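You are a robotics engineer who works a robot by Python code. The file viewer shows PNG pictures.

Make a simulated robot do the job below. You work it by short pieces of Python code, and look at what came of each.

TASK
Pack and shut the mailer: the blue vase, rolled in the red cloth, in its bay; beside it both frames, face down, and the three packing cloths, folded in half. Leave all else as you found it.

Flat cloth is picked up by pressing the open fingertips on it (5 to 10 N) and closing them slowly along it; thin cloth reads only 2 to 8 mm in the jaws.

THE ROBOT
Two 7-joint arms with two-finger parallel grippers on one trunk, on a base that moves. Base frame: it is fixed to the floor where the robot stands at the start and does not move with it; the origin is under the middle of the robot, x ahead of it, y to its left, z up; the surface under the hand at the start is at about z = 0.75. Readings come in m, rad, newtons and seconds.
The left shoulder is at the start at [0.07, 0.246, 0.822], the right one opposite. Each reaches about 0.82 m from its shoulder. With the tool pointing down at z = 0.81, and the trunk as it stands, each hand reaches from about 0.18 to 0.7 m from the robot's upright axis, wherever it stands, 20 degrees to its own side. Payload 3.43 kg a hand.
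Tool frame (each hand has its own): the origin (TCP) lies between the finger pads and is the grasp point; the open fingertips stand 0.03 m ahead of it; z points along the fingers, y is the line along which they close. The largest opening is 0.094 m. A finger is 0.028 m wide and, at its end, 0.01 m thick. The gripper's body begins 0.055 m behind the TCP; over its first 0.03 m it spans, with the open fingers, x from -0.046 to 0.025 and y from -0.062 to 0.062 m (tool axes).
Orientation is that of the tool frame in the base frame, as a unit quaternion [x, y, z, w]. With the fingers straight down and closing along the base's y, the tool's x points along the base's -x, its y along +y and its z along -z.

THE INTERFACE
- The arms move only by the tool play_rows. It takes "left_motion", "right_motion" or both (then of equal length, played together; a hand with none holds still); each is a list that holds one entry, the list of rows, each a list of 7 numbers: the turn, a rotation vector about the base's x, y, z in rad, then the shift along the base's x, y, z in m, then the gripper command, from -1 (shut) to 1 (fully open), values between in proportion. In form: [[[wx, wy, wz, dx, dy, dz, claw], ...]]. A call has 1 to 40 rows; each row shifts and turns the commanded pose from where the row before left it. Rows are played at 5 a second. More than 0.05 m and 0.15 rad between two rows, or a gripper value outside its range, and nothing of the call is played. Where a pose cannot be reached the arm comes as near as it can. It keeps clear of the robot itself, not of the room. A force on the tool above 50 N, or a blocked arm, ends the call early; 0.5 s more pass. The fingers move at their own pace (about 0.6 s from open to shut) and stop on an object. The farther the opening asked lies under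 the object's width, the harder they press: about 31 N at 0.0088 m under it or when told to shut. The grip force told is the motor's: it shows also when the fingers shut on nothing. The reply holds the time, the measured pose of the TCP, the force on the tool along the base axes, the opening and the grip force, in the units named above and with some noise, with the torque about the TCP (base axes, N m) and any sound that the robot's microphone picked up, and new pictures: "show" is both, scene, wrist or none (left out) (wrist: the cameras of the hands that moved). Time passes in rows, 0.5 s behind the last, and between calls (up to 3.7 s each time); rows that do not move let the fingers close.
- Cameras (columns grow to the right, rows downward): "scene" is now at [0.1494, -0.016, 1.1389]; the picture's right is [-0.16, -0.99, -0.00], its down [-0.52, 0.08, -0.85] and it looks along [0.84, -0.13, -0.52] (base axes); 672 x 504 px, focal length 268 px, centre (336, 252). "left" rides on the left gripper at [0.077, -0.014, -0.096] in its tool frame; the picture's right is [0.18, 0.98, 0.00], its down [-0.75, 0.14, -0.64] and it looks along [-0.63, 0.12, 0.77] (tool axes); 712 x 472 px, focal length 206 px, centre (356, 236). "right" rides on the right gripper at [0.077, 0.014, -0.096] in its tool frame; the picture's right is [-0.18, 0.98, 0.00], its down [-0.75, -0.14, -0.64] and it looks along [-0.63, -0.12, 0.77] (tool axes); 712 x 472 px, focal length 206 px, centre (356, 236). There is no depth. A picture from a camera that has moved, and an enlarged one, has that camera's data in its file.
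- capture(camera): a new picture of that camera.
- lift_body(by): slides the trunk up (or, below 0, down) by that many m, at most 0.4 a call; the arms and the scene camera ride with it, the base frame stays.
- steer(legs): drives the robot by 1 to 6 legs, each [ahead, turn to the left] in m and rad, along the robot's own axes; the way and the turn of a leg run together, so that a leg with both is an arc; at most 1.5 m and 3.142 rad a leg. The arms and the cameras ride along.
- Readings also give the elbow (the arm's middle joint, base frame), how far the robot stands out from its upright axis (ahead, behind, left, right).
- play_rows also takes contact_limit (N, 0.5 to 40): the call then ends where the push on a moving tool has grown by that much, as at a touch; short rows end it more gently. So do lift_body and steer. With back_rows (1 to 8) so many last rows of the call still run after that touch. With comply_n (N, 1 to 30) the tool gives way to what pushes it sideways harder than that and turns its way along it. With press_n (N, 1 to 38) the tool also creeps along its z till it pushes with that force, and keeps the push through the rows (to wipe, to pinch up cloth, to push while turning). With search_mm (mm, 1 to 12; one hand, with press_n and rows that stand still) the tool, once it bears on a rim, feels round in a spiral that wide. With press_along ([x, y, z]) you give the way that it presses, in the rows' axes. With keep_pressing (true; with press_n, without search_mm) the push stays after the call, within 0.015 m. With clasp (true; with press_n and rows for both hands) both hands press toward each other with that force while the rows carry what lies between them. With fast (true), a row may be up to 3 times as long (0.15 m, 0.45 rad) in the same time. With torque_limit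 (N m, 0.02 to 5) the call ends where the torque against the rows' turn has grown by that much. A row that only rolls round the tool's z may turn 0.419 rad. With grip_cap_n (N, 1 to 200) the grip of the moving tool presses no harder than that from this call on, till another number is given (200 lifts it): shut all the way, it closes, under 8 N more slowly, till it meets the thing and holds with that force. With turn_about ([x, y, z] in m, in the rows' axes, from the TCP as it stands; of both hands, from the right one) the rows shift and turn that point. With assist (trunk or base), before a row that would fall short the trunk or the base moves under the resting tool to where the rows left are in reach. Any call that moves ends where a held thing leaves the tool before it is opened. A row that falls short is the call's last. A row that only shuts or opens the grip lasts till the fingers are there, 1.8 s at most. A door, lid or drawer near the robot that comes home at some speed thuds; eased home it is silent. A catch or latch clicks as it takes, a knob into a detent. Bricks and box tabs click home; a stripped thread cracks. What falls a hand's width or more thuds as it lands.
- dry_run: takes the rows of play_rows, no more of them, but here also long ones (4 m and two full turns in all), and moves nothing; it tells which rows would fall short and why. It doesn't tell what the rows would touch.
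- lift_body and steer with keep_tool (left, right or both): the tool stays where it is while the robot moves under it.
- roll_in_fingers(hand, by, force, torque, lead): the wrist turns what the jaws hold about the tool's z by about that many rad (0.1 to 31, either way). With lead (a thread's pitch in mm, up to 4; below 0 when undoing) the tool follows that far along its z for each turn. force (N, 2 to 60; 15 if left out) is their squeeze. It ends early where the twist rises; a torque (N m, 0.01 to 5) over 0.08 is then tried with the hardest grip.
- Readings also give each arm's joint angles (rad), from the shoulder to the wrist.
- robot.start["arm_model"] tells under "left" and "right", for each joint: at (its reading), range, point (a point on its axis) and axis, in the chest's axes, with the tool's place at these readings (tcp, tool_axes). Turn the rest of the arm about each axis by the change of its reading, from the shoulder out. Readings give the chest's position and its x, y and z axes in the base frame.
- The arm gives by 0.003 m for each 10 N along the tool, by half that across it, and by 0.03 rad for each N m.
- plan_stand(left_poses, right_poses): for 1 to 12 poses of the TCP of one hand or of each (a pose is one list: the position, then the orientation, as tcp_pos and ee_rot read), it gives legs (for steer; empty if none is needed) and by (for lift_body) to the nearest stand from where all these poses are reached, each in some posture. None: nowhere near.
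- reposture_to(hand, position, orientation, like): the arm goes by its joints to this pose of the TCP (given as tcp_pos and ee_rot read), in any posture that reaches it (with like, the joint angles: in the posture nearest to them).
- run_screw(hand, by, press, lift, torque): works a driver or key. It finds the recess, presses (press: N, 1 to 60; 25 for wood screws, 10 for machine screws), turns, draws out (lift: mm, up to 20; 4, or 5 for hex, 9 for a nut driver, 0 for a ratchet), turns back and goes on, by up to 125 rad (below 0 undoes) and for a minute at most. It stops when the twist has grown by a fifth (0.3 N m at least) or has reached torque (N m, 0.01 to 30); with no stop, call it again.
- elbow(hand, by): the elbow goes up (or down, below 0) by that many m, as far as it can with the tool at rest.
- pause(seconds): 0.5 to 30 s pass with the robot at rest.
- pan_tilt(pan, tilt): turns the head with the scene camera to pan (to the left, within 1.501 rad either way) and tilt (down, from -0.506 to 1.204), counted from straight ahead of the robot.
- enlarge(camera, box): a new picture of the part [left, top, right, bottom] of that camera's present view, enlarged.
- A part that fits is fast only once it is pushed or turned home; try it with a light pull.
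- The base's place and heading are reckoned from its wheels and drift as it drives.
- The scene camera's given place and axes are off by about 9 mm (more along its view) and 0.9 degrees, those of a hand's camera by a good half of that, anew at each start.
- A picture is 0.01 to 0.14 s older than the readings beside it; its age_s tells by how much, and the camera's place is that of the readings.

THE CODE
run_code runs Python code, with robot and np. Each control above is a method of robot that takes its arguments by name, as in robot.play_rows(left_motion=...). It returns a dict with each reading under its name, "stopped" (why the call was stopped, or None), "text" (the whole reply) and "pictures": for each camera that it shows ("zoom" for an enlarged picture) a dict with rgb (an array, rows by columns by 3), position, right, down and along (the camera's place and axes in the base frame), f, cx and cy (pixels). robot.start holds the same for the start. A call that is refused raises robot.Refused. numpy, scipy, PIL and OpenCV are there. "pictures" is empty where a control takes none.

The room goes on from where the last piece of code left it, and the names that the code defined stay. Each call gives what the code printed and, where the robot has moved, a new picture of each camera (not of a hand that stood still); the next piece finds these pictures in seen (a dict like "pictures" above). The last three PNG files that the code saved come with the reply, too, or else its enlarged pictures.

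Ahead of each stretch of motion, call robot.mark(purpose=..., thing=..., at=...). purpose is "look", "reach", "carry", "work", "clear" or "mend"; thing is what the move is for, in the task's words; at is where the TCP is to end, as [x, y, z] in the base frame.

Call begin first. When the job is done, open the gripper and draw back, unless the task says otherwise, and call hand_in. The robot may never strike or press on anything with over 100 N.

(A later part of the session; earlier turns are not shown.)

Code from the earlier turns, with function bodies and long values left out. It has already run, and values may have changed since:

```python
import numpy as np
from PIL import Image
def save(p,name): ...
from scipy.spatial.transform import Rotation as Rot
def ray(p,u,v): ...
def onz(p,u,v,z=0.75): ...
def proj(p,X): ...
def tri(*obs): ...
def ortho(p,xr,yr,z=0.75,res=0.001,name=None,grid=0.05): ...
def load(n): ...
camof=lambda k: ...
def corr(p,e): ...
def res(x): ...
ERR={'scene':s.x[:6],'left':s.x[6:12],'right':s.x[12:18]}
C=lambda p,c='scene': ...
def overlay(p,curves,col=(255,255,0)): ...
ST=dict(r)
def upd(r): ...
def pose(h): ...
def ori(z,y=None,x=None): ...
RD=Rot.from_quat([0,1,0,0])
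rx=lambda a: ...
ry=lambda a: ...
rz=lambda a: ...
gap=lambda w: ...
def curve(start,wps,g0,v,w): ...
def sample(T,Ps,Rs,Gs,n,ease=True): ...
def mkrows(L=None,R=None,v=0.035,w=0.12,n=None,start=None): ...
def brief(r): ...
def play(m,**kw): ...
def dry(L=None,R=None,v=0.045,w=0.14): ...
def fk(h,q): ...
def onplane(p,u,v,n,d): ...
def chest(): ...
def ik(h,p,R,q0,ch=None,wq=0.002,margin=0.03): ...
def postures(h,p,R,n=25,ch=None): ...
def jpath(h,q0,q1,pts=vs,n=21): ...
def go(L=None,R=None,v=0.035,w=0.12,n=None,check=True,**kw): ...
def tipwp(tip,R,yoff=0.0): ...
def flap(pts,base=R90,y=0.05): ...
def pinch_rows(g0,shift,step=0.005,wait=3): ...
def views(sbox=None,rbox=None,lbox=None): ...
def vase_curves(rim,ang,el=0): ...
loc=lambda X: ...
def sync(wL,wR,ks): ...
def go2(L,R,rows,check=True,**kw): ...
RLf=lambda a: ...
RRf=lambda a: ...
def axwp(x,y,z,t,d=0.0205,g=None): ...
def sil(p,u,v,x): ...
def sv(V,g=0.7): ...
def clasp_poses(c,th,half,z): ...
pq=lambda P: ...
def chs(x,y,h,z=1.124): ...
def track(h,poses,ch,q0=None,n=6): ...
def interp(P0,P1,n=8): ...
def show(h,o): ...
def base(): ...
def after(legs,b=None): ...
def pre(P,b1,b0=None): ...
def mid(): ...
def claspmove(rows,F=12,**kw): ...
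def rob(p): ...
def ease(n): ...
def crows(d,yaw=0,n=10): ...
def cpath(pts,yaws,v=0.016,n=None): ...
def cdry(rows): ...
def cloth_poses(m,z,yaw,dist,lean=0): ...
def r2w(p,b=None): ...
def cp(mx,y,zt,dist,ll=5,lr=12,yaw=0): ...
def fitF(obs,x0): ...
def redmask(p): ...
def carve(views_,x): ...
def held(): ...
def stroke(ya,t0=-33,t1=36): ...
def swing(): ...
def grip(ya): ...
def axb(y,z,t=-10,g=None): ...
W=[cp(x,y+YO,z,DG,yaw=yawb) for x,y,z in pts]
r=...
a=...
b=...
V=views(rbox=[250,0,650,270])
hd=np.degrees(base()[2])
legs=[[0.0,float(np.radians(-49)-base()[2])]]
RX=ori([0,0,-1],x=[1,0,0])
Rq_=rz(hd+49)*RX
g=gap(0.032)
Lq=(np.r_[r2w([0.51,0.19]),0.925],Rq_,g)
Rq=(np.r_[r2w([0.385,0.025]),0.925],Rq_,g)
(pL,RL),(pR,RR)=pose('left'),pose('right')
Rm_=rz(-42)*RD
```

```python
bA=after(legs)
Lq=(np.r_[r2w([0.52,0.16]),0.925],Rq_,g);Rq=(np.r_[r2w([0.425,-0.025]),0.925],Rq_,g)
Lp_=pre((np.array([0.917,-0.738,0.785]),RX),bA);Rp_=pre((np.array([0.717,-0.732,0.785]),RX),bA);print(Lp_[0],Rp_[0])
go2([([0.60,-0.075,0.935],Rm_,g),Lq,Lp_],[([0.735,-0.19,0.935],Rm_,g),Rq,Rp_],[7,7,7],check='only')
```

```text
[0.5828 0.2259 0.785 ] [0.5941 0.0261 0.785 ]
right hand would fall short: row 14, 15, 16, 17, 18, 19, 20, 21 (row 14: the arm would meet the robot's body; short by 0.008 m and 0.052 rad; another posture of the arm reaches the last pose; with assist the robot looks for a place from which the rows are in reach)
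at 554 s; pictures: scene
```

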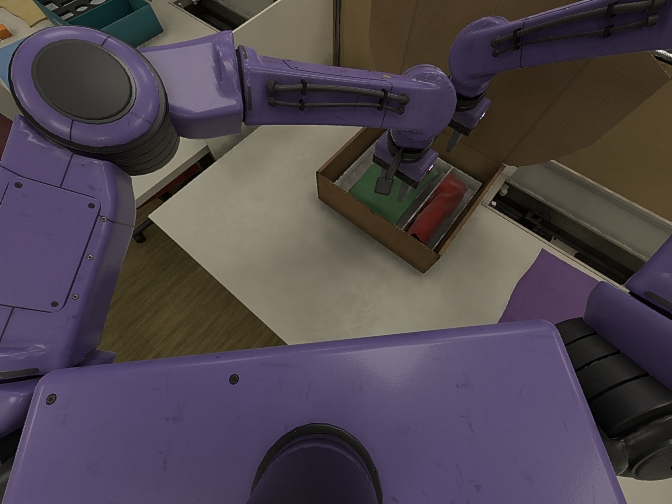

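```python
print(ST['right_joint angles'],ST['right_elbow'],ST['left_joint angles'],ST['left_elbow'])
Rb_=Rot.from_rotvec([0,0,base()[2]]);b=base()
ch0=chs(b[0],b[1],np.degrees(b[2]))
m_=(np.array([0.735,-0.19,0.935]),Rm_)
o=track('right',interp(pose('right'),m_,4)+interp(m_,Rq[:2],4)+interp(Rq[:2],Rp_,2),ch0)
for q,e,el in o: print(q.round(2),round(e,3),rob(el).round(2))
for q,el in postures('right',*Rp_,n=14,ch=ch0): print('alt',q.round(2),rob(el).round(2))
```

```text
[2.461, 0.49, 0.302, 1.735, -0.714, -1.019, 1.656] [0.754, -0.488, 1.306] [1.929, -0.223, 1.225, 1.295, -0.745, -1.436, 1.026] [0.427, -0.064, 1.209]
[ 2.49  0.41  0.3   1.81 -0.62 -1.    1.87] 0.0 [ 0.26 -0.35  1.32]
[ 2.52  0.33  0.32  1.87 -0.52 -0.97  2.06] 0.0 [ 0.25 -0.33  1.33]
[ 2.55  0.26  0.35  1.92 -0.41 -0.93  2.24] 0.0 [ 0.25 -0.31  1.34]
[ 2.57  0.2   0.38  1.97 -0.31 -0.88  2.41] 0.0 [ 0.25 -0.29  1.35]
[ 2.58  0.08  0.41  1.97 -0.21 -0.84  2.59] 0.0 [ 0.25 -0.26  1.35]
[ 2.59 -0.02  0.45  1.95 -0.11 -0.82  2.78] 0.0 [ 0.24 -0.23  1.36]
[ 2.6  -0.13  0.48  1.92 -0.01 -0.81  2.96] 0.0 [ 0.24 -0.2   1.36]
[ 2.67 -0.34  0.46  1.88  0.32 -0.82  2.97] 0.0 [ 0.21 -0.14  1.35]
[ 2.33 -0.37  0.41  1.59  0.22 -0.75  2.97] 0.032 [ 0.28 -0.13  1.29]
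[ 1.96 -0.37  0.39  1.21  0.1  -0.78  2.97] 0.067 [ 0.33 -0.13  1.2 ]
alt [ 0.89 -0.22  2.17  0.98 -1.83 -2.07 -2.37] [ 0.3  -0.16  0.96]
alt [ 1.06 -0.14  1.87  0.98 -1.58 -1.91 -2.35] [ 0.32 -0.18  0.99]
alt [ 1.12 -0.12  1.78  0.98  0.47  1.84 -0.37] [ 0.33 -0.18  1.01]
alt [ 1.31 -0.11  1.47  0.98 -1.26 -1.64 -2.38] [ 0.34 -0.18  1.05]
alt [ 1.32 -0.11  1.45  0.98 -1.24 -1.62 -2.39] [ 0.34 -0.18  1.05]
alt [ 1.34 -0.12  1.42  0.98  0.98  1.6  -0.2 ] [ 0.35 -0.18  1.06]
alt [ 1.77 -0.37  0.64  0.98  2.14  1.11 -0.2 ] [ 0.33 -0.12  1.15]
at 554 s; pictures: none, as the robot has not moved
```

```python
FLIP=Rot.from_rotvec([0,0,np.pi])
def cpf(mx,y,zt,dist,ll=14,lr=30,yaw=0):
    L_,R_=cp(mx,y,zt,dist,ll,lr,yaw);return L_,(R_[0],R_[1]*FLIP)
Rq=(np.r_[r2w([0.40,0.0]),0.925],Rq_*FLIP,g);Lq=(np.r_[r2w([0.515,0.18]),0.925],Rq_,g)
Rp_=pre((np.array([0.722,-0.732,0.785]),RX*FLIP),bA)
RmR=rz(48)*RD
go2([([0.60,-0.075,0.935],Rm_,g),Lq,Lp_],[([0.735,-0.21,0.935],RmR,g),Rq,Rp_],[7,7,7],check='only')
W=[cpf(x,y,z,0.196) for x,y,z in [(0.775,-0.165,1.035),(0.835,-0.105,1.02),(0.841,-0.078,0.97),(0.841,-0.071,0.93),(0.841,-0.101,0.91),(0.841,-0.17,0.85),(0.841,-0.236,0.803)]]
(pL,RL),(pR,RR)=pose('left'),pose('right')
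go2([(pL+[-0.08,0,0.05],RL)]+[w[0] for w in W],[(pR+[-0.05,-0.05,0.05],rz(90)*RD)]+[w[1] for w in W],[10,11,3,3,2,3,4,4],check='only')
```

```text
every row is in reach
every row is in reach
at 554 s; pictures: scene
```

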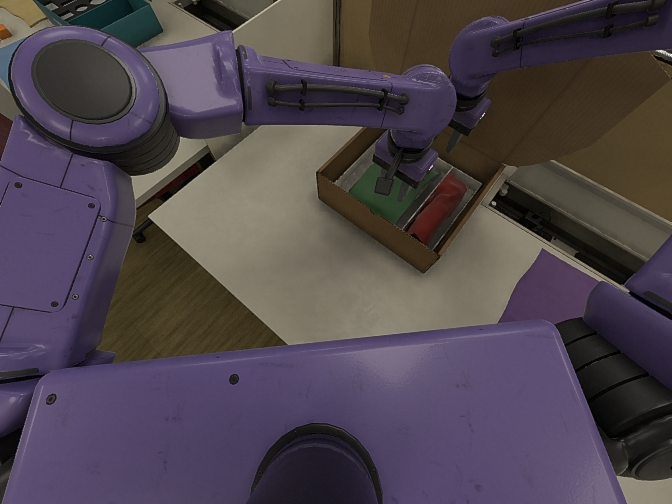

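```python
robot.mark(purpose='reach',thing='purple packing cloth',at=[0.722,-0.732,0.783])
r=go2([([0.60,-0.075,0.935],Rm_,g),Lq],[([0.735,-0.21,0.935],RmR,g),Rq],[7,7])
r=upd(robot.steer(legs=legs));brief(r);print(base(),ST['left_joint angles'],ST['right_joint angles'])
```

```text
t=557.3 stopped=None
 l p=[0.5367 0.0863 0.9249] z=[-0. -0. -1.] y=[ 1.    0.09 -0.  ] F=[-0.6, 3.9, -0.2] M=[-0.57, 0.06, 0.03] gap=0.0323 grip=0.0
 r p=[ 0.5852 -0.1217  0.9252] z=[-0.    0.01 -1.  ] y=[-1.   -0.09 -0.  ] F=[1.3, 2.8, -3.2] M=[-0.33, 0.17, -0.12] gap=0.0322 grip=0.1 
 left joints allow a turn about the tool's z of: [2.793, -5.061] | right joints allow a turn about the tool's z of: [2.793, -4.712]
t=562.0 stopped=None
 l p=[ 0.7775 -0.6895  0.9244] z=[-0.  0. -1.] y=[-0.02 -1.   -0.  ] F=[4.1, 0.2, -0.8] M=[0.13, 0.6, 0.03] gap=0.0323 grip=0.1
 r p=[ 0.5649 -0.7164  0.925 ] z=[ 0.01 -0.   -1.  ] y=[0.01 1.   0.  ] F=[2.7, -1.6, -3.1] M=[0.21, 0.32, -0.13] gap=0.0322 grip=0.0 
 
[ 0.3043 -0.4095 -0.867 ] [1.731, 0.78, 1.354, 1.728, -0.934, -1.749, -0.819] [2.204, 0.199, 0.972, 1.904, -0.717, -1.187, 0.822]
at 562 s; pictures: scene, right, left
```

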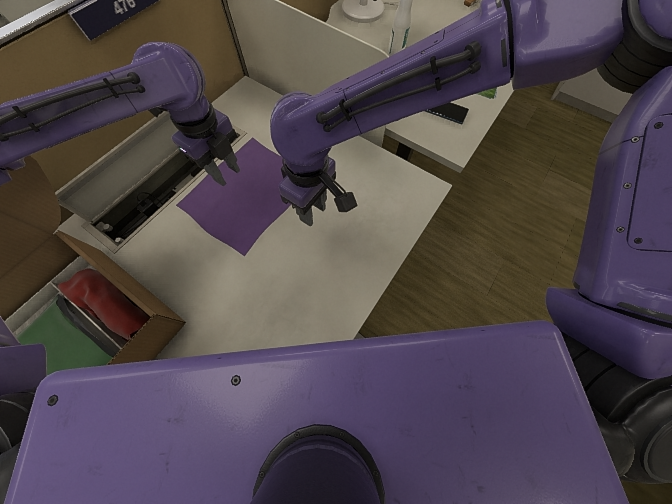

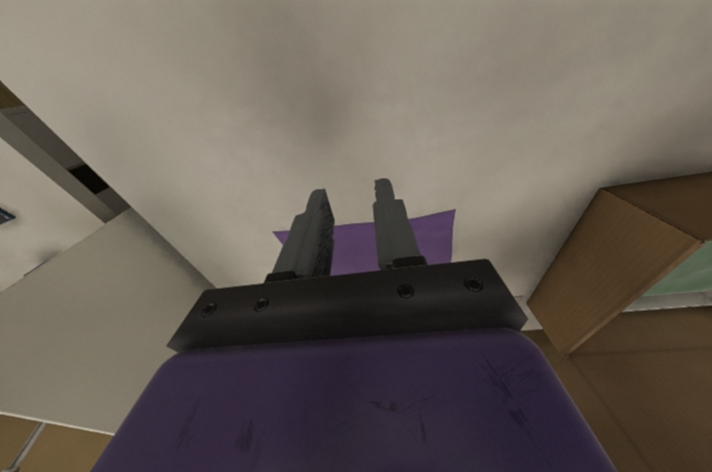

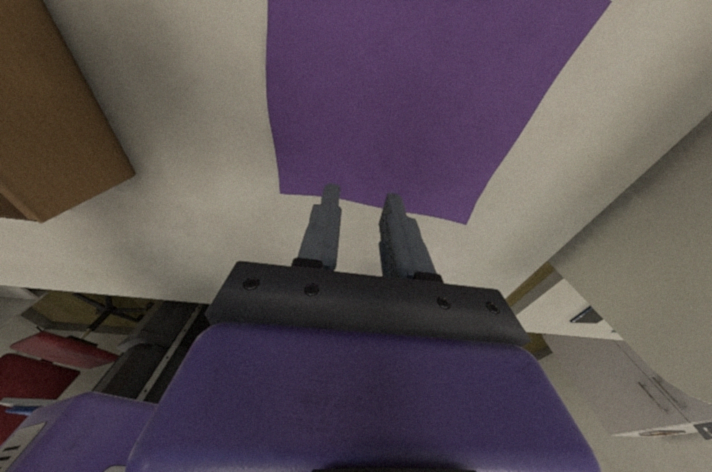

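```python
print(ERR)
P={c:robot.capture(camera=c)['pictures'][c] for c in ('scene','left','right')}
for c in P: Image.fromarray(np.asarray(P[c]['rgb'])).save(c+'_now.png')
```

```text
{'scene': array([ 0.0082, -0.0005,  0.0109,  0.0177,  0.0083, -0.0038]), 'left': array([-0.001 ,  0.0008, -0.0046,  0.0022, -0.007 ,  0.0092]), 'right': array([-0.0003,  0.0015,  0.0006, -0.0038, -0.0025, -0.0074])}
at 562 s; pictures: scene_now.png, left_now.png, right_now.png
```

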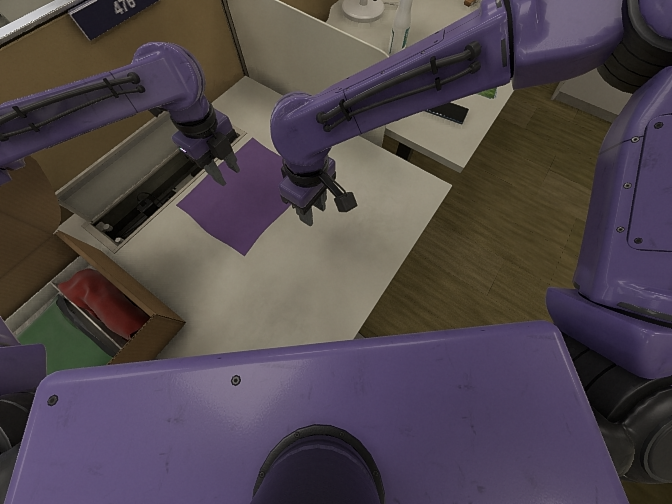

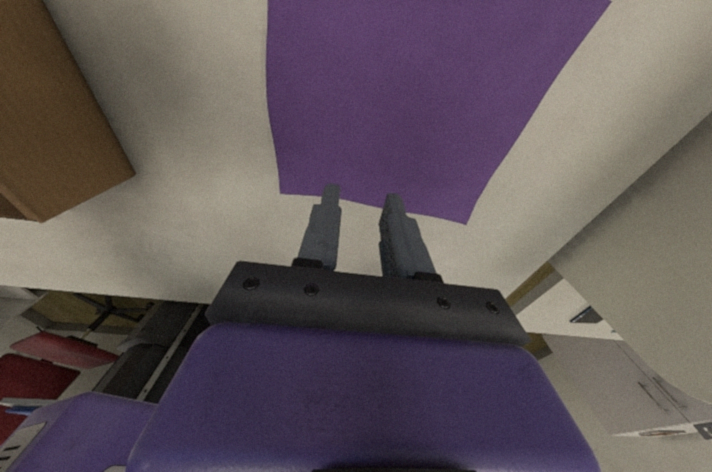

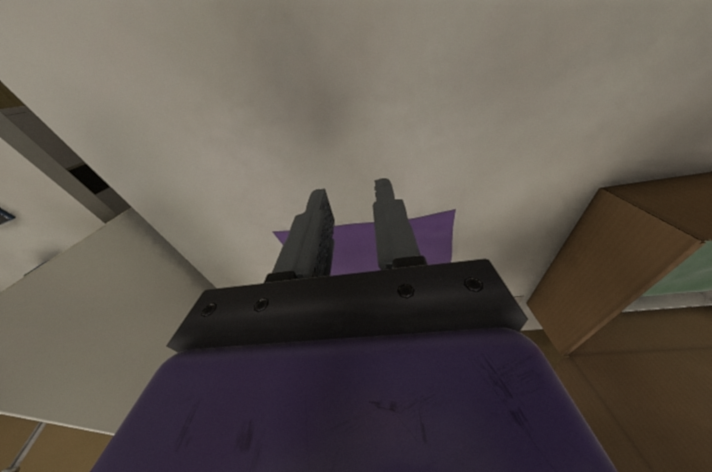

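```python
pl=C(P['left'],'left');pr=C(P['right'],'right');ps=C(P['scene'],'scene')
print('L',onz(pl,280,192,.752),onz(pl,466,224,.752), onz(pl,268,5,.752), onz(pl,608,3,.752))
print('R',onz(pr,455,209,.752),onz(pr,273,232,.752))
print('S',[onz(ps,*q,.752) for q in [(177,206),(252,137),(244,256)]])
a=ortho(pl,(0.6,1.0),(-0.95,-0.5),z=.752,res=0.0008)
b_=ortho(pr,(0.6,1.0),(-0.95,-0.5),z=.752,res=0.0008)
c_=ortho(ps,(0.6,1.0),(-0.95,-0.5),z=.752,res=0.0008)
Image.fromarray(np.hstack([a,b_,c_])).save('o.png')
```

```text
L [ 0.6971 -0.5868  0.752 ] [ 0.6847 -0.8838  0.752 ] [ 0.884  -0.5911  0.752 ] [ 0.9312 -0.8887  0.752 ]
R [ 0.6892 -0.5875  0.752 ] [ 0.6787 -0.8845  0.752 ]
S [array([ 0.9357, -0.5894,  0.752 ]), array([ 0.9317, -0.8886,  0.752 ]), array([ 0.691 , -0.5825,  0.752 ])]
at 562 s; pictures: o.png
```

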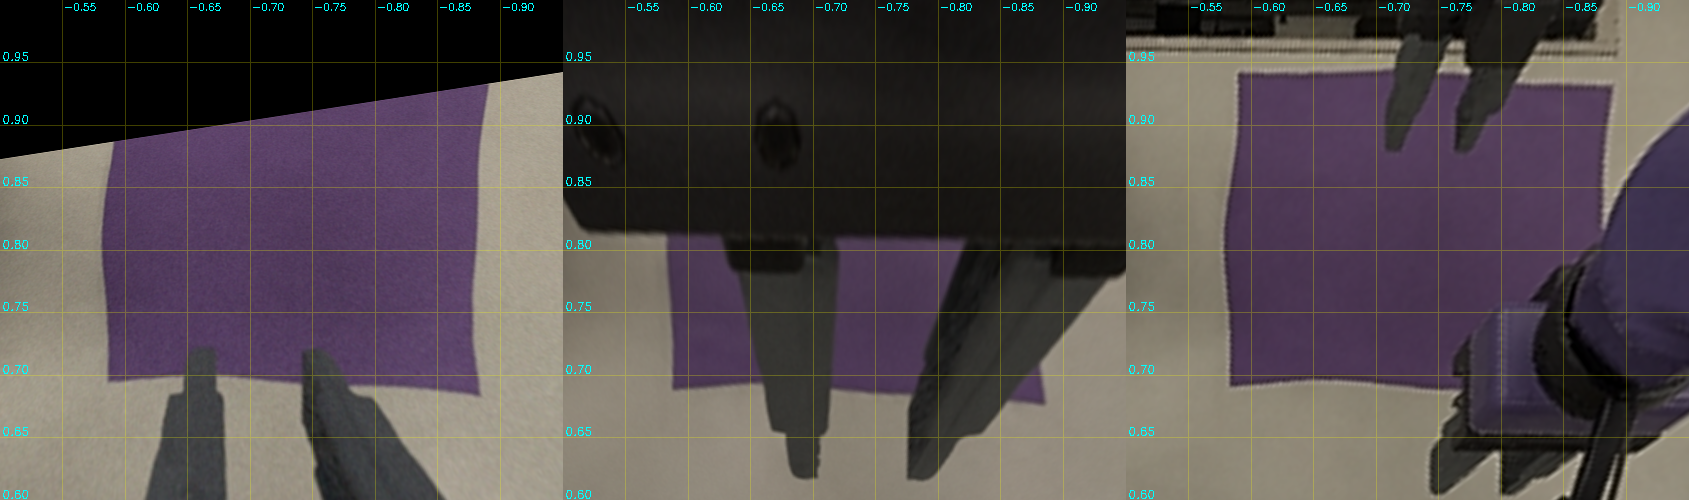

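```python
V=views(sbox=[30,90,270,270]);sv(V)
```

```text
at 562 s; pictures: sz.png
```

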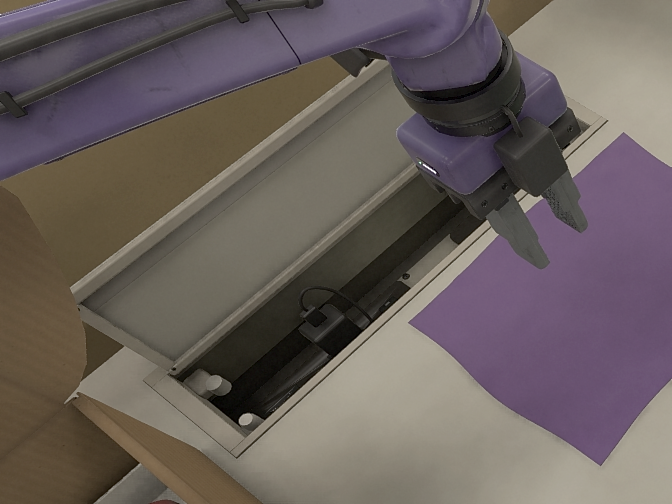

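```python
z=C(V['s'],'scene')
h=onz(z,172,372,.755);print('hinge',h, onz(z,236,457,.752), onz(z,144,380,.752))
o,d=ray(z,75,300); t=(h[1]-o[1])/d[1];print('lid top',o+d*t)
```

```text
hinge [ 1.0764 -0.4281  0.755 ] [ 0.9611 -0.4058  0.752 ] [ 1.0939 -0.4078  0.752 ]
lid top [ 1.1876 -0.4281  0.7781]
at 562 s; pictures: none, as the robot has not moved
```

```python
pL=np.array([0.916,-0.739,0.795]);pR=np.array([0.719,-0.7335,0.795])
yaw=np.degrees(np.arctan2(pL[1]-pR[1],pL[0]-pR[0]));print(yaw)
Q=Rot.from_rotvec([0,0,np.radians(yaw)])
RLp=Q*RX;RRp=Q*RX*FLIP
robot.mark(purpose='reach',thing='purple packing cloth',at=[0.916,-0.739,0.78])
r=go2([(pL+[-0.03,0.01,0.055],RLp,gap(0.032)),(pL,RLp,gap(0.032))],[(pR+[-0.035,0.003,0.055],RRp,gap(0.032)),(pR,RRp,gap(0.032))],[5,3],show='wrist')
```

```text
-1.5992129417312329
t=564.2 stopped=None
 l p=[ 0.9158 -0.7384  0.7947] z=[-0.  0. -1.] y=[-0.03 -1.    0.  ] F=[3.3, -0.3, -0.2] M=[0.18, 0.49, 0.05] gap=0.0323 grip=0.0
 r p=[ 0.7186 -0.733   0.7956] z=[-0. -0. -1.] y=[ 0.03  1.   -0.  ] F=[2.7, -1.6, -3.4] M=[0.22, 0.32, -0.12] gap=0.0322 grip=0.0 
 left joints allow a turn about the tool's z of: [1.571, -5.061] | right joints allow a turn about the tool's z of: [1.571, -3.665]
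at 564 s; pictures: scene, right, left
```

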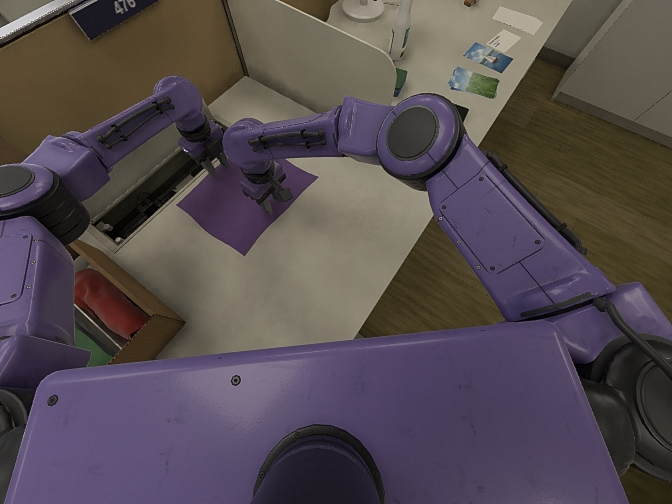

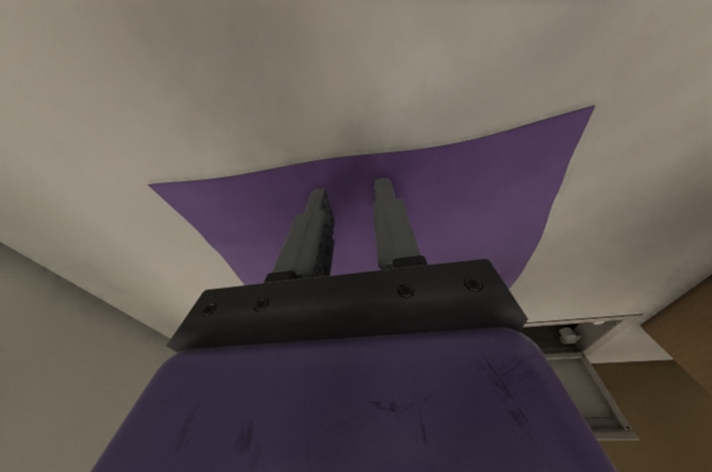

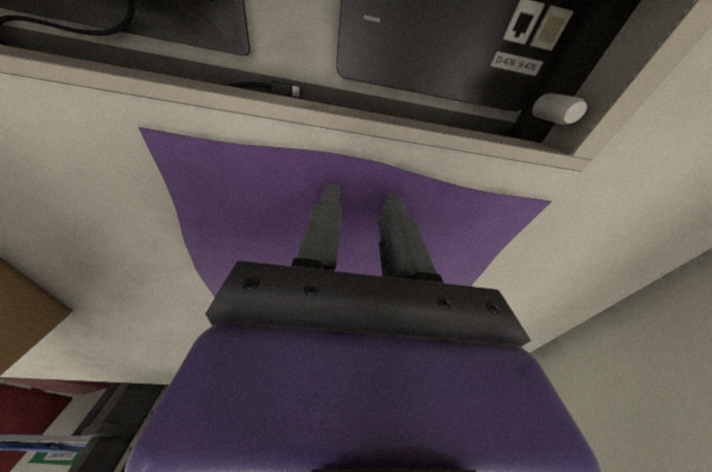

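```python
pl=C(seen['left'],'left');pr=C(seen['right'],'right')
a,b2=onz(pl,139,127,.752),onz(pl,551,201,.752);print('far',a,b2,(a+b2)/2,onz(pl,360,157,.752))
a,b2=onz(pr,148,184,.752),onz(pr,595,105,.752);print('near',a,b2,(a+b2)/2,onz(pr,350,155,.752))
a=ortho(pl,(0.66,1.0),(-0.92,-0.55),z=.752,res=0.0006)
b_=ortho(pr,(0.66,1.0),(-0.92,-0.55),z=.752,res=0.0006)
Image.fromarray(np.hstack([a,b_])).save('o.png')
```

```text
far [ 0.9449 -0.5947  0.752 ] [ 0.9344 -0.8892  0.752 ] [ 0.9396 -0.742   0.752 ] [ 0.9465 -0.7344  0.752 ]
near [ 0.6785 -0.8842  0.752 ] [ 0.6902 -0.5882  0.752 ] [ 0.6843 -0.7362  0.752 ] [ 0.6887 -0.7322  0.752 ]
at 564 s; pictures: o.png
```

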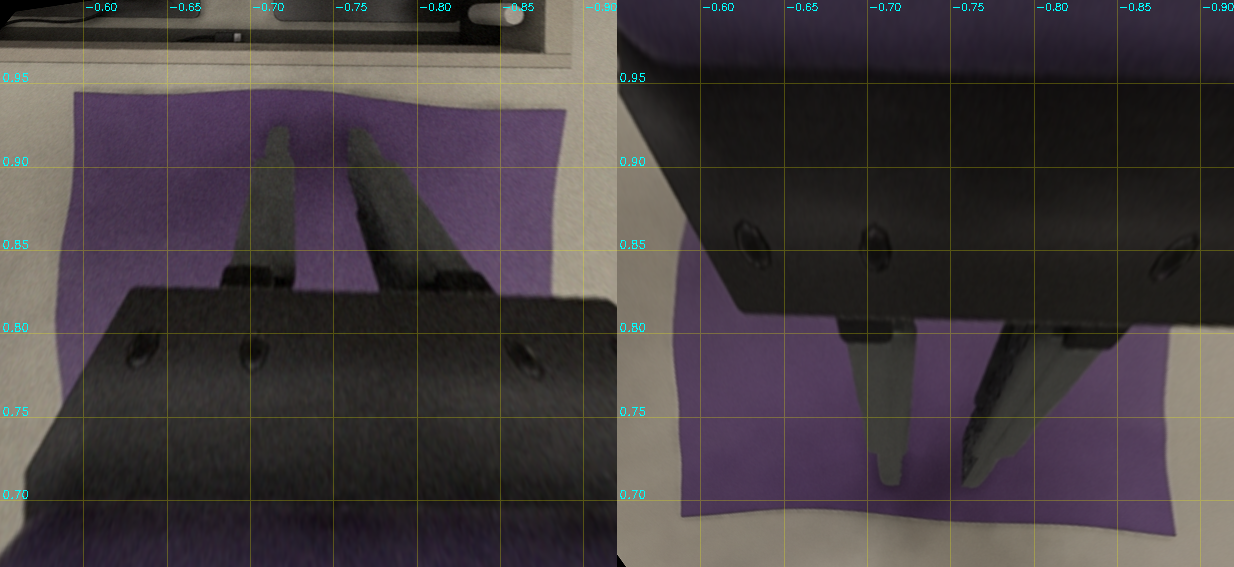

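```python
pL=np.array([0.918,-0.741,0.778]);pR=np.array([0.717,-0.734,0.778])
r=go(L=[(pL,RLp,gap(0.032))],R=[(pR,RRp,gap(0.032))],v=0.004,contact_limit=3.5)
robot.mark(purpose='work',thing='purple packing cloth',at=[0.918,-0.741,0.78])
rows=pinch_rows(0.032,[0,0,0],wait=3)
r=play({'left_motion':[rows],'right_motion':[rows]},press_n=6.5,press_along=[0,0,-1],show='wrist')
```

```text
t=566.0 stopped=stopped in row 6 (left hand): the force on the tool changed by as much as was asked; the commanded pose now lies on the row's line, as far along as the tool got
 l p=[ 0.9178 -0.7406  0.7825] z=[-0. -0. -1.] y=[-0.03 -1.    0.  ] F=[-0.3, -0.3, 0.8] M=[0.01, 0.01, -0.01] gap=0.0323 grip=0.1
 r p=[ 0.7184 -0.7336  0.7818] z=[-0.01  0.   -1.  ] y=[0.03 1.   0.  ] F=[0.9, 0.0, 1.1] M=[-0.03, 0.04, 0.01] gap=0.0322 grip=0.0 
 left joints allow a turn about the tool's z of: [1.571, -4.712] | right joints allow a turn about the tool's z of: [1.571, -3.665] | stopped in row 6 (left hand): the force on the tool changed by as much as was asked; the commanded pose now lies on the row's line, as far along as the tool got
t=568.3 stopped=None
 l p=[ 0.9174 -0.7413  0.7821] z=[ 0. -0. -1.] y=[-0.03 -1.    0.  ] F=[-1.1, 0.1, 6.1] M=[-0.14, 0.02, -0.04] gap=0.0024 grip=30.8
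 r p=[ 0.7177 -0.7333  0.7816] z=[ 0.  0. -1.] y=[0.03 1.   0.  ] F=[0.2, 0.9, 6.4] M=[0.01, 0.03, -0.01] gap=0.0024 grip=31.3 
 left joints allow a turn about the tool's z of: [1.571, -4.712] | right joints allow a turn about the tool's z of: [1.571, -3.665]
at 568 s; pictures: scene, right, left
```

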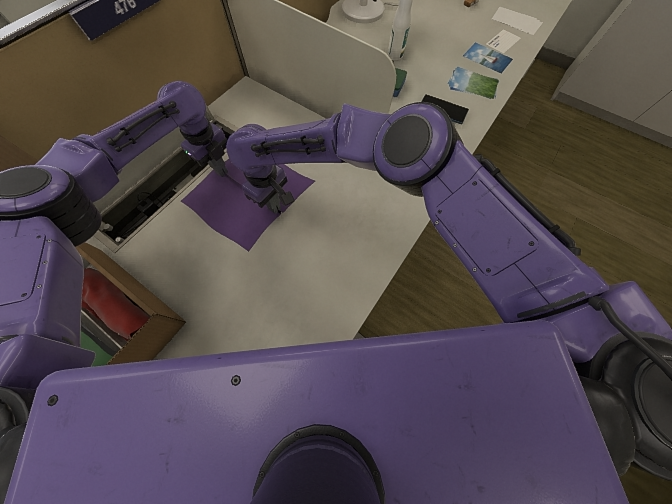

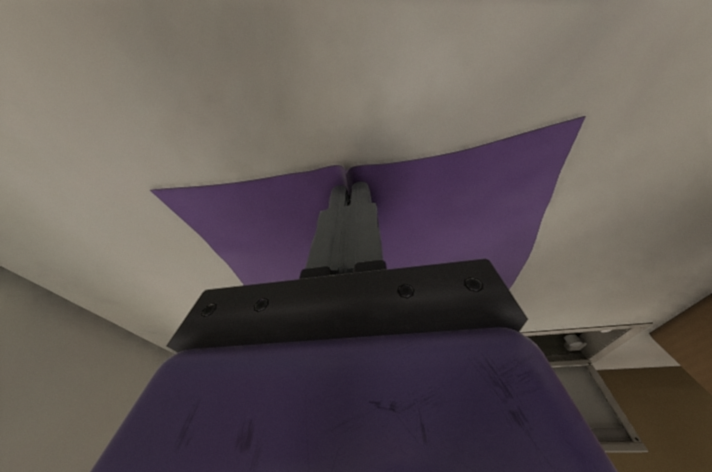

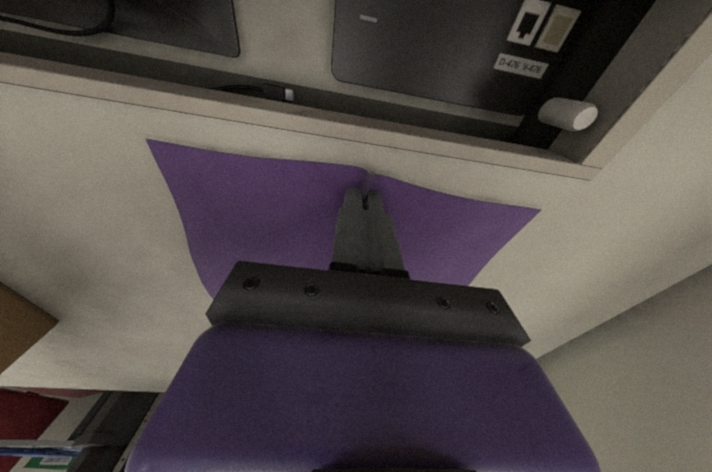

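```python
pl0,pr0=pose('left')[0],pose('right')[0]
dist=np.linalg.norm((pl0-pr0)[:2])+0.001;m0=(pl0+pr0)/2
y0=np.degrees(np.arctan2(pr0[1]-pl0[1],pr0[0]-pl0[0]));y0=y0-360 if y0>0 else y0
bb=base();y1=np.degrees(bb[2])-46;m1=r2w((0.42,-0.13));print(dist,m0,y0,y1,m1)
def cpp(m,z,yaw,dist):
    L_,R_=cloth_poses(m,z,yaw,dist,0);return (L_[0],L_[1],-1),(R_[0],R_[1]*FLIP,-1)
W=[cpp(m0,0.83,y0,dist),cpp(m0,0.92,y0,dist)]
for s,z in [(0.08,0.985),(0.25,1.025),(0.45,1.045),(0.65,1.055),(0.85,1.06),(1,1.06)]:
    W.append(cpp(m0[:2]*(1-s)+m1*s,z,y0+(y1-y0)*s,dist))
rowsW=[3,4,3,3,3,3,3,4]
go2([w[0] for w in W],[w[1] for w in W],rowsW,check='only')
```

```text
0.2008601761232087 [ 0.8175 -0.7373  0.7818] -182.2940474456649 -95.67544083784237 [ 0.477  -0.8138]
every row is in reach
at 568 s; pictures: scene
```

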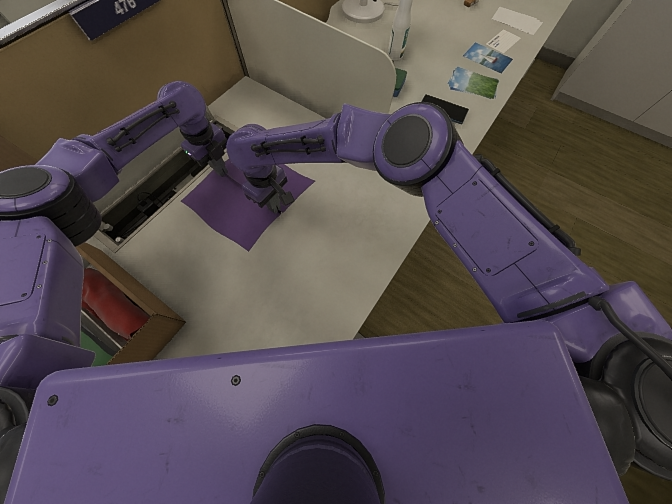

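```python
robot.mark(purpose='carry',thing='purple packing cloth',at=[0.741,-0.236,0.83])
r=go2([w[0] for w in W],[w[1] for w in W],rowsW,show='wrist')
print(ST['left_elbow'],ST['right_elbow'],ST['stands out'])
```

```text
t=574.2 stopped=None
 l p=[ 0.4878 -0.7139  1.0563] z=[-0.01  0.   -1.  ] y=[ 0.99 -0.1  -0.01] F=[-3.7, -1.5, -0.4] M=[-0.23, -0.53, -0.1] gap=0.0022 grip=30.8
 r p=[ 0.4669 -0.9147  1.0568] z=[-0.  0. -1.] y=[-0.99  0.1   0.  ] F=[2.8, 1.1, -2.5] M=[0.17, 0.32, -0.13] gap=0.0022 grip=31.4 
 left joints allow a turn about the tool's z of: [5.061, -2.618] | right joints allow a turn about the tool's z of: [5.061, -2.793]
[0.682, -0.451, 1.33] [0.134, -0.8959, 1.215] [0.56, 0.27, 0.32, 0.52]
at 574 s; pictures: scene, right, left
```

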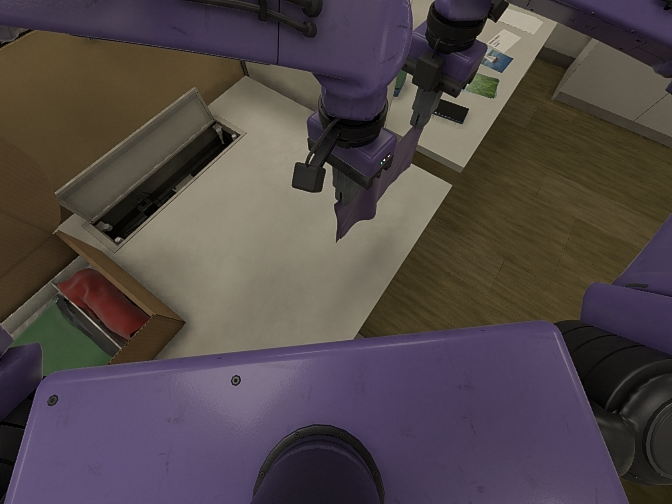

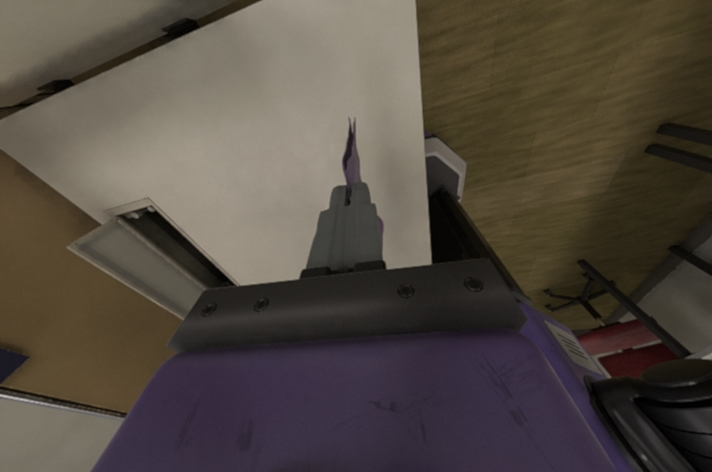

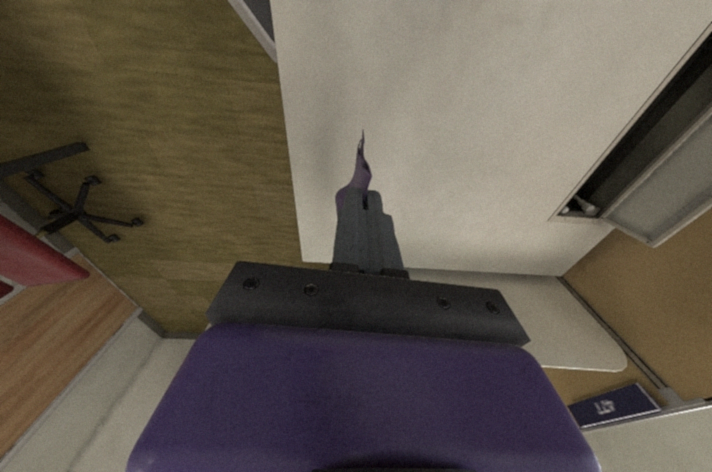

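```python
r=upd(robot.steer(legs=[[0.008,float(np.radians(45)-base()[2])]]));brief(r);print(base(),np.degrees(base()[2]))
P={c:robot.capture(camera=c)['pictures'][c] for c in ('scene','left','right')}
for c in ('left','right'): Image.fromarray(np.asarray(P[c]['rgb'])).save(c+'_now.png')
```

```text
t=581.0 stopped=None
 l p=[ 0.5965 -0.1983  1.056 ] z=[ 0.   -0.01 -1.  ] y=[-0.01  1.   -0.01] F=[1.6, -3.2, -0.3] M=[0.49, -0.16, -0.1] gap=0.0022 grip=30.7
 r p=[ 0.7981 -0.1965  1.0565] z=[ 0.  0. -1.] y=[ 0.01 -1.    0.  ] F=[-0.5, 1.9, -2.8] M=[-0.24, 0.2, -0.13] gap=0.0021 grip=30.8 
 
[ 0.3121 -0.4115  0.807 ] 46.23769406705744
at 581 s; pictures: scene, right, left, left_now.png, right_now.png
```

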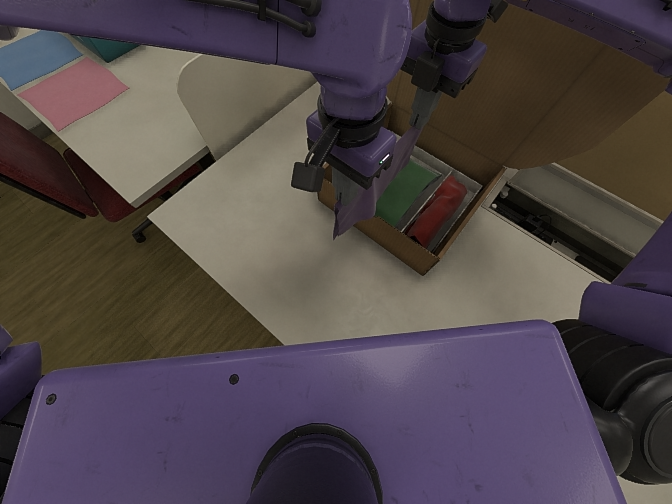

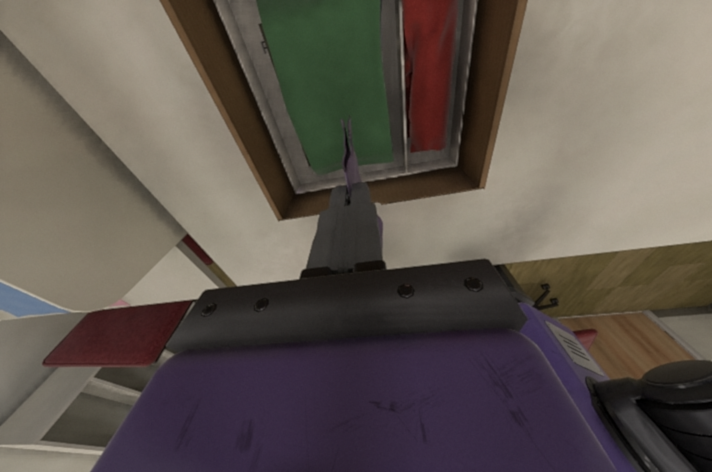

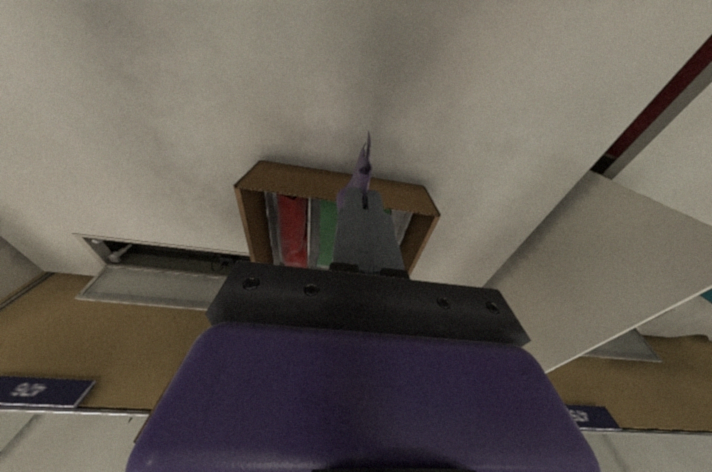

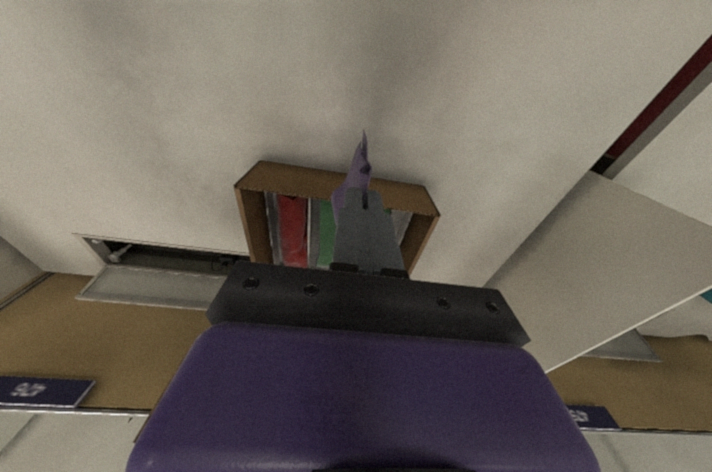

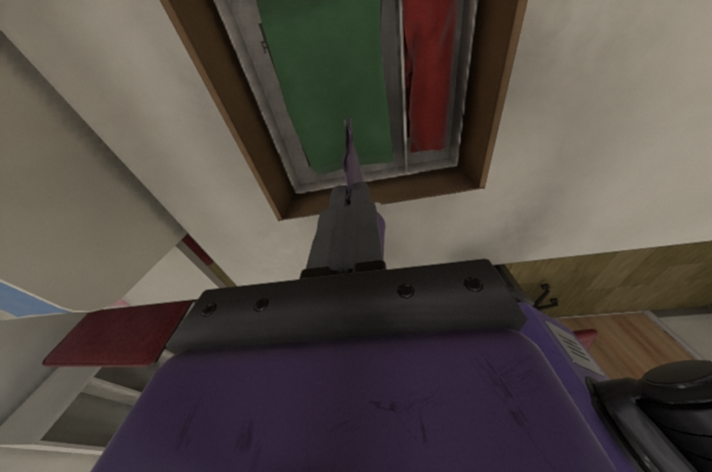

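```python
pl=C(P['left'],'left');pr=C(P['right'],'right');ps=C(P['scene'],'scene')
print('front-left top',tri((pl,440,215),(pr,279,220)))
print('front-right top',tri((pl,234,186),(pr,484,188)))
print(onz(pl,260,161,.75),onz(pl,424,184,.75))
print('tray',onz(pr,297,194,.787),onz(pr,458,167,.787),onz(pr,407,171,.787),onz(pr,400,0,.787))
print('green',[onz(pr,*q,.788) for q in[(311,170),(391,162),(259,0),(380,0),(275,62)]])
a=ortho(pr,(0.65,1.02),(-0.42,0.0),z=.787,res=0.0007)
b_=ortho(ps,(0.65,1.02),(-0.42,0.0),z=.787,res=0.0007)
Image.fromarray(np.hstack([a,b_])).save('o.png')
V=views(sbox=[300,90,440,260]);sv(V)
```

```text
front-left top (array([ 0.6882, -0.0374,  0.8593]), [7.576686743021142e-05, 7.576686743015527e-05])
front-right top (array([ 0.6932, -0.3756,  0.8623]), [0.0001253540477559084, 0.00012535404775595386])
[ 0.6952 -0.3765  0.75  ] [ 0.6835 -0.0398  0.75  ]
tray [ 0.6967 -0.0567  0.787 ] [ 0.6986 -0.3633  0.787 ] [ 0.7069 -0.2726  0.787 ] [ 0.9196 -0.2683  0.787 ]
green [array([ 0.7394, -0.0999,  0.788 ]), array([ 0.729 , -0.2448,  0.788 ]), array([ 0.9488, -0.1041,  0.788 ]), array([ 0.9236, -0.245 ,  0.788 ]), array([ 0.8928, -0.099 ,  0.788 ])]
at 585 s; pictures: o.png, sz.png
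```

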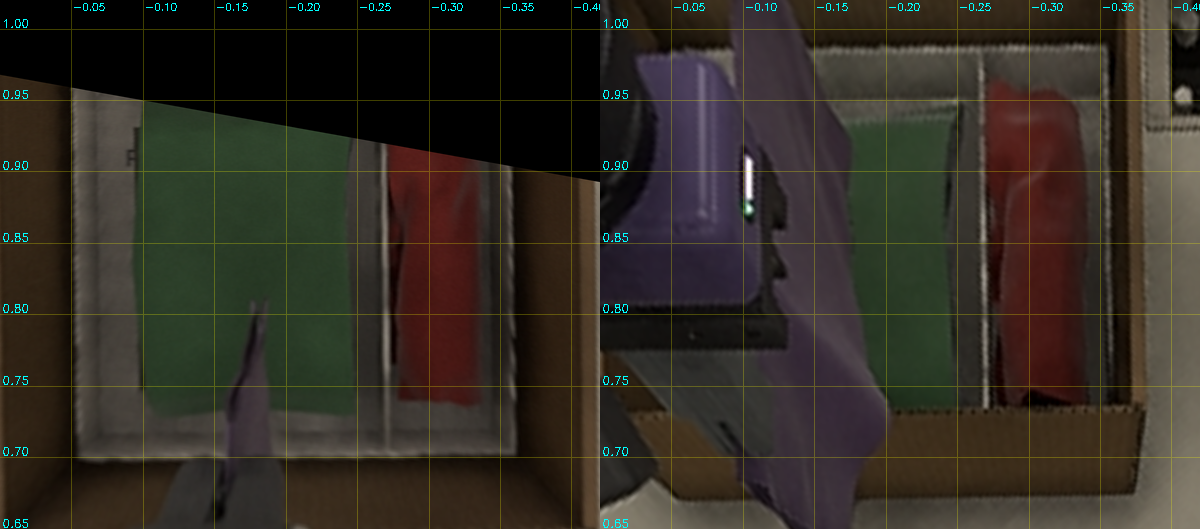

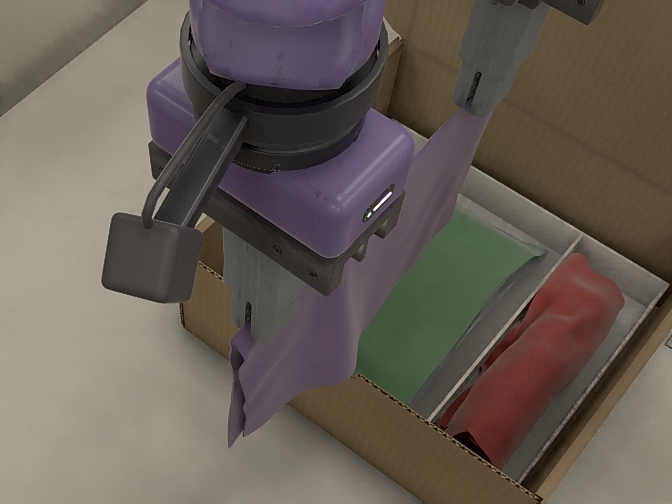

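```python
dist=float(np.linalg.norm((pose('left')[0]-pose('right')[0])[:2]));print(dist);dist=0.2005
pts=[(0.773,-0.162,1.035,7,15),(0.833,-0.102,1.02,14,30),(0.839,-0.075,0.97,14,30),(0.839,-0.068,0.93,14,30),(0.839,-0.098,0.91,14,30),(0.839,-0.167,0.85,14,30),(0.839,-0.207,0.818,14,30),(0.839,-0.233,0.803,14,30)]
WL=[];WR=[]
for x,y,zt,ll,lr in pts:
    L_,R_=cpf(x,y,zt,dist,ll,lr,yaw=0.8);WL.append((L_[0],L_[1],-1));WR.append((R_[0],R_[1],-1))
go2(WL,WR,[4,3,3,2,3,5,3,3],check='only')
r=go2(WL[:7],WR[:7],[5,4,3,2,3,5,4],show='wrist')
```

```text
0.20160803555414156
every row is in reach
t=594.9 stopped=None
 l p=[ 0.7324 -0.2077  0.8473] z=[ 0.24  0.   -0.97] y=[-0.02  1.    0.  ] F=[4.3, -3.1, -0.5] M=[0.49, -0.1, 0.02] gap=0.0022 grip=30.3
 r p=[ 0.9232 -0.205   0.8443] z=[ 0.49  0.01 -0.87] y=[ 0.02 -1.    0.  ] F=[-3.5, 2.7, -2.5] M=[-0.27, 0.06, -0.32] gap=0.0021 grip=30.9 
 left joints allow a turn about the tool's z of: [2.967, -0.873] | right joints allow a turn about the tool's z of: [3.84, -2.094]
at 595 s; pictures: scene, right, left
```

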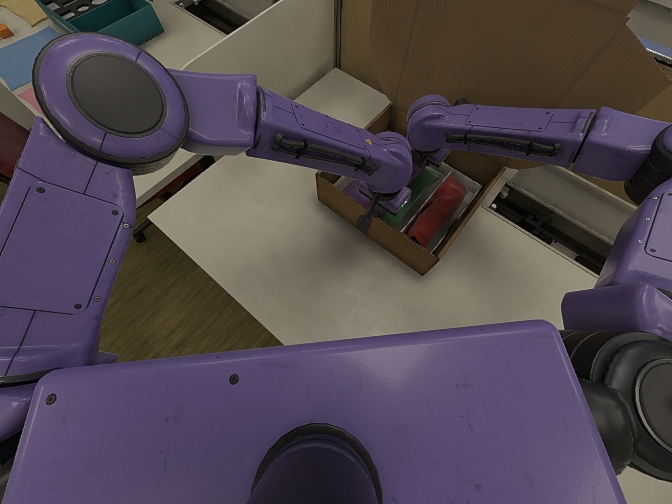

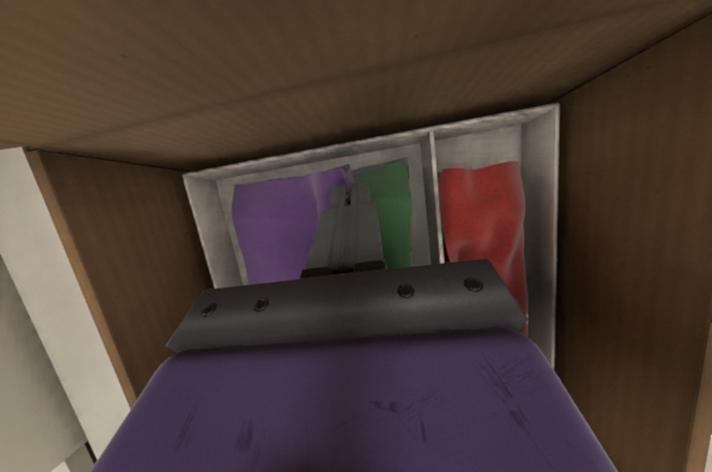

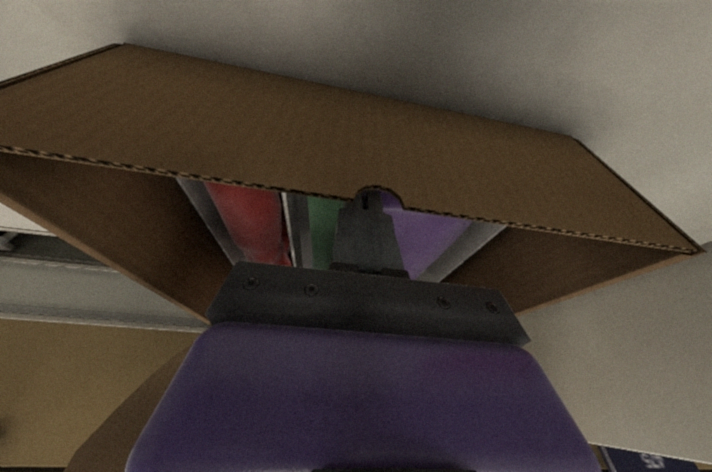

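```python
pr=C(seen['right'],'right')
a=ortho(pr,(0.75,1.02),(-0.40,-0.03),z=.792,res=0.0005)
Image.fromarray((255*(a/255.)**0.75).astype(np.uint8)).save('o.png')
V=views(rbox=[200,130,460,300]);sv(V)
```

```text
at 595 s; pictures: o.png, rz.png
```

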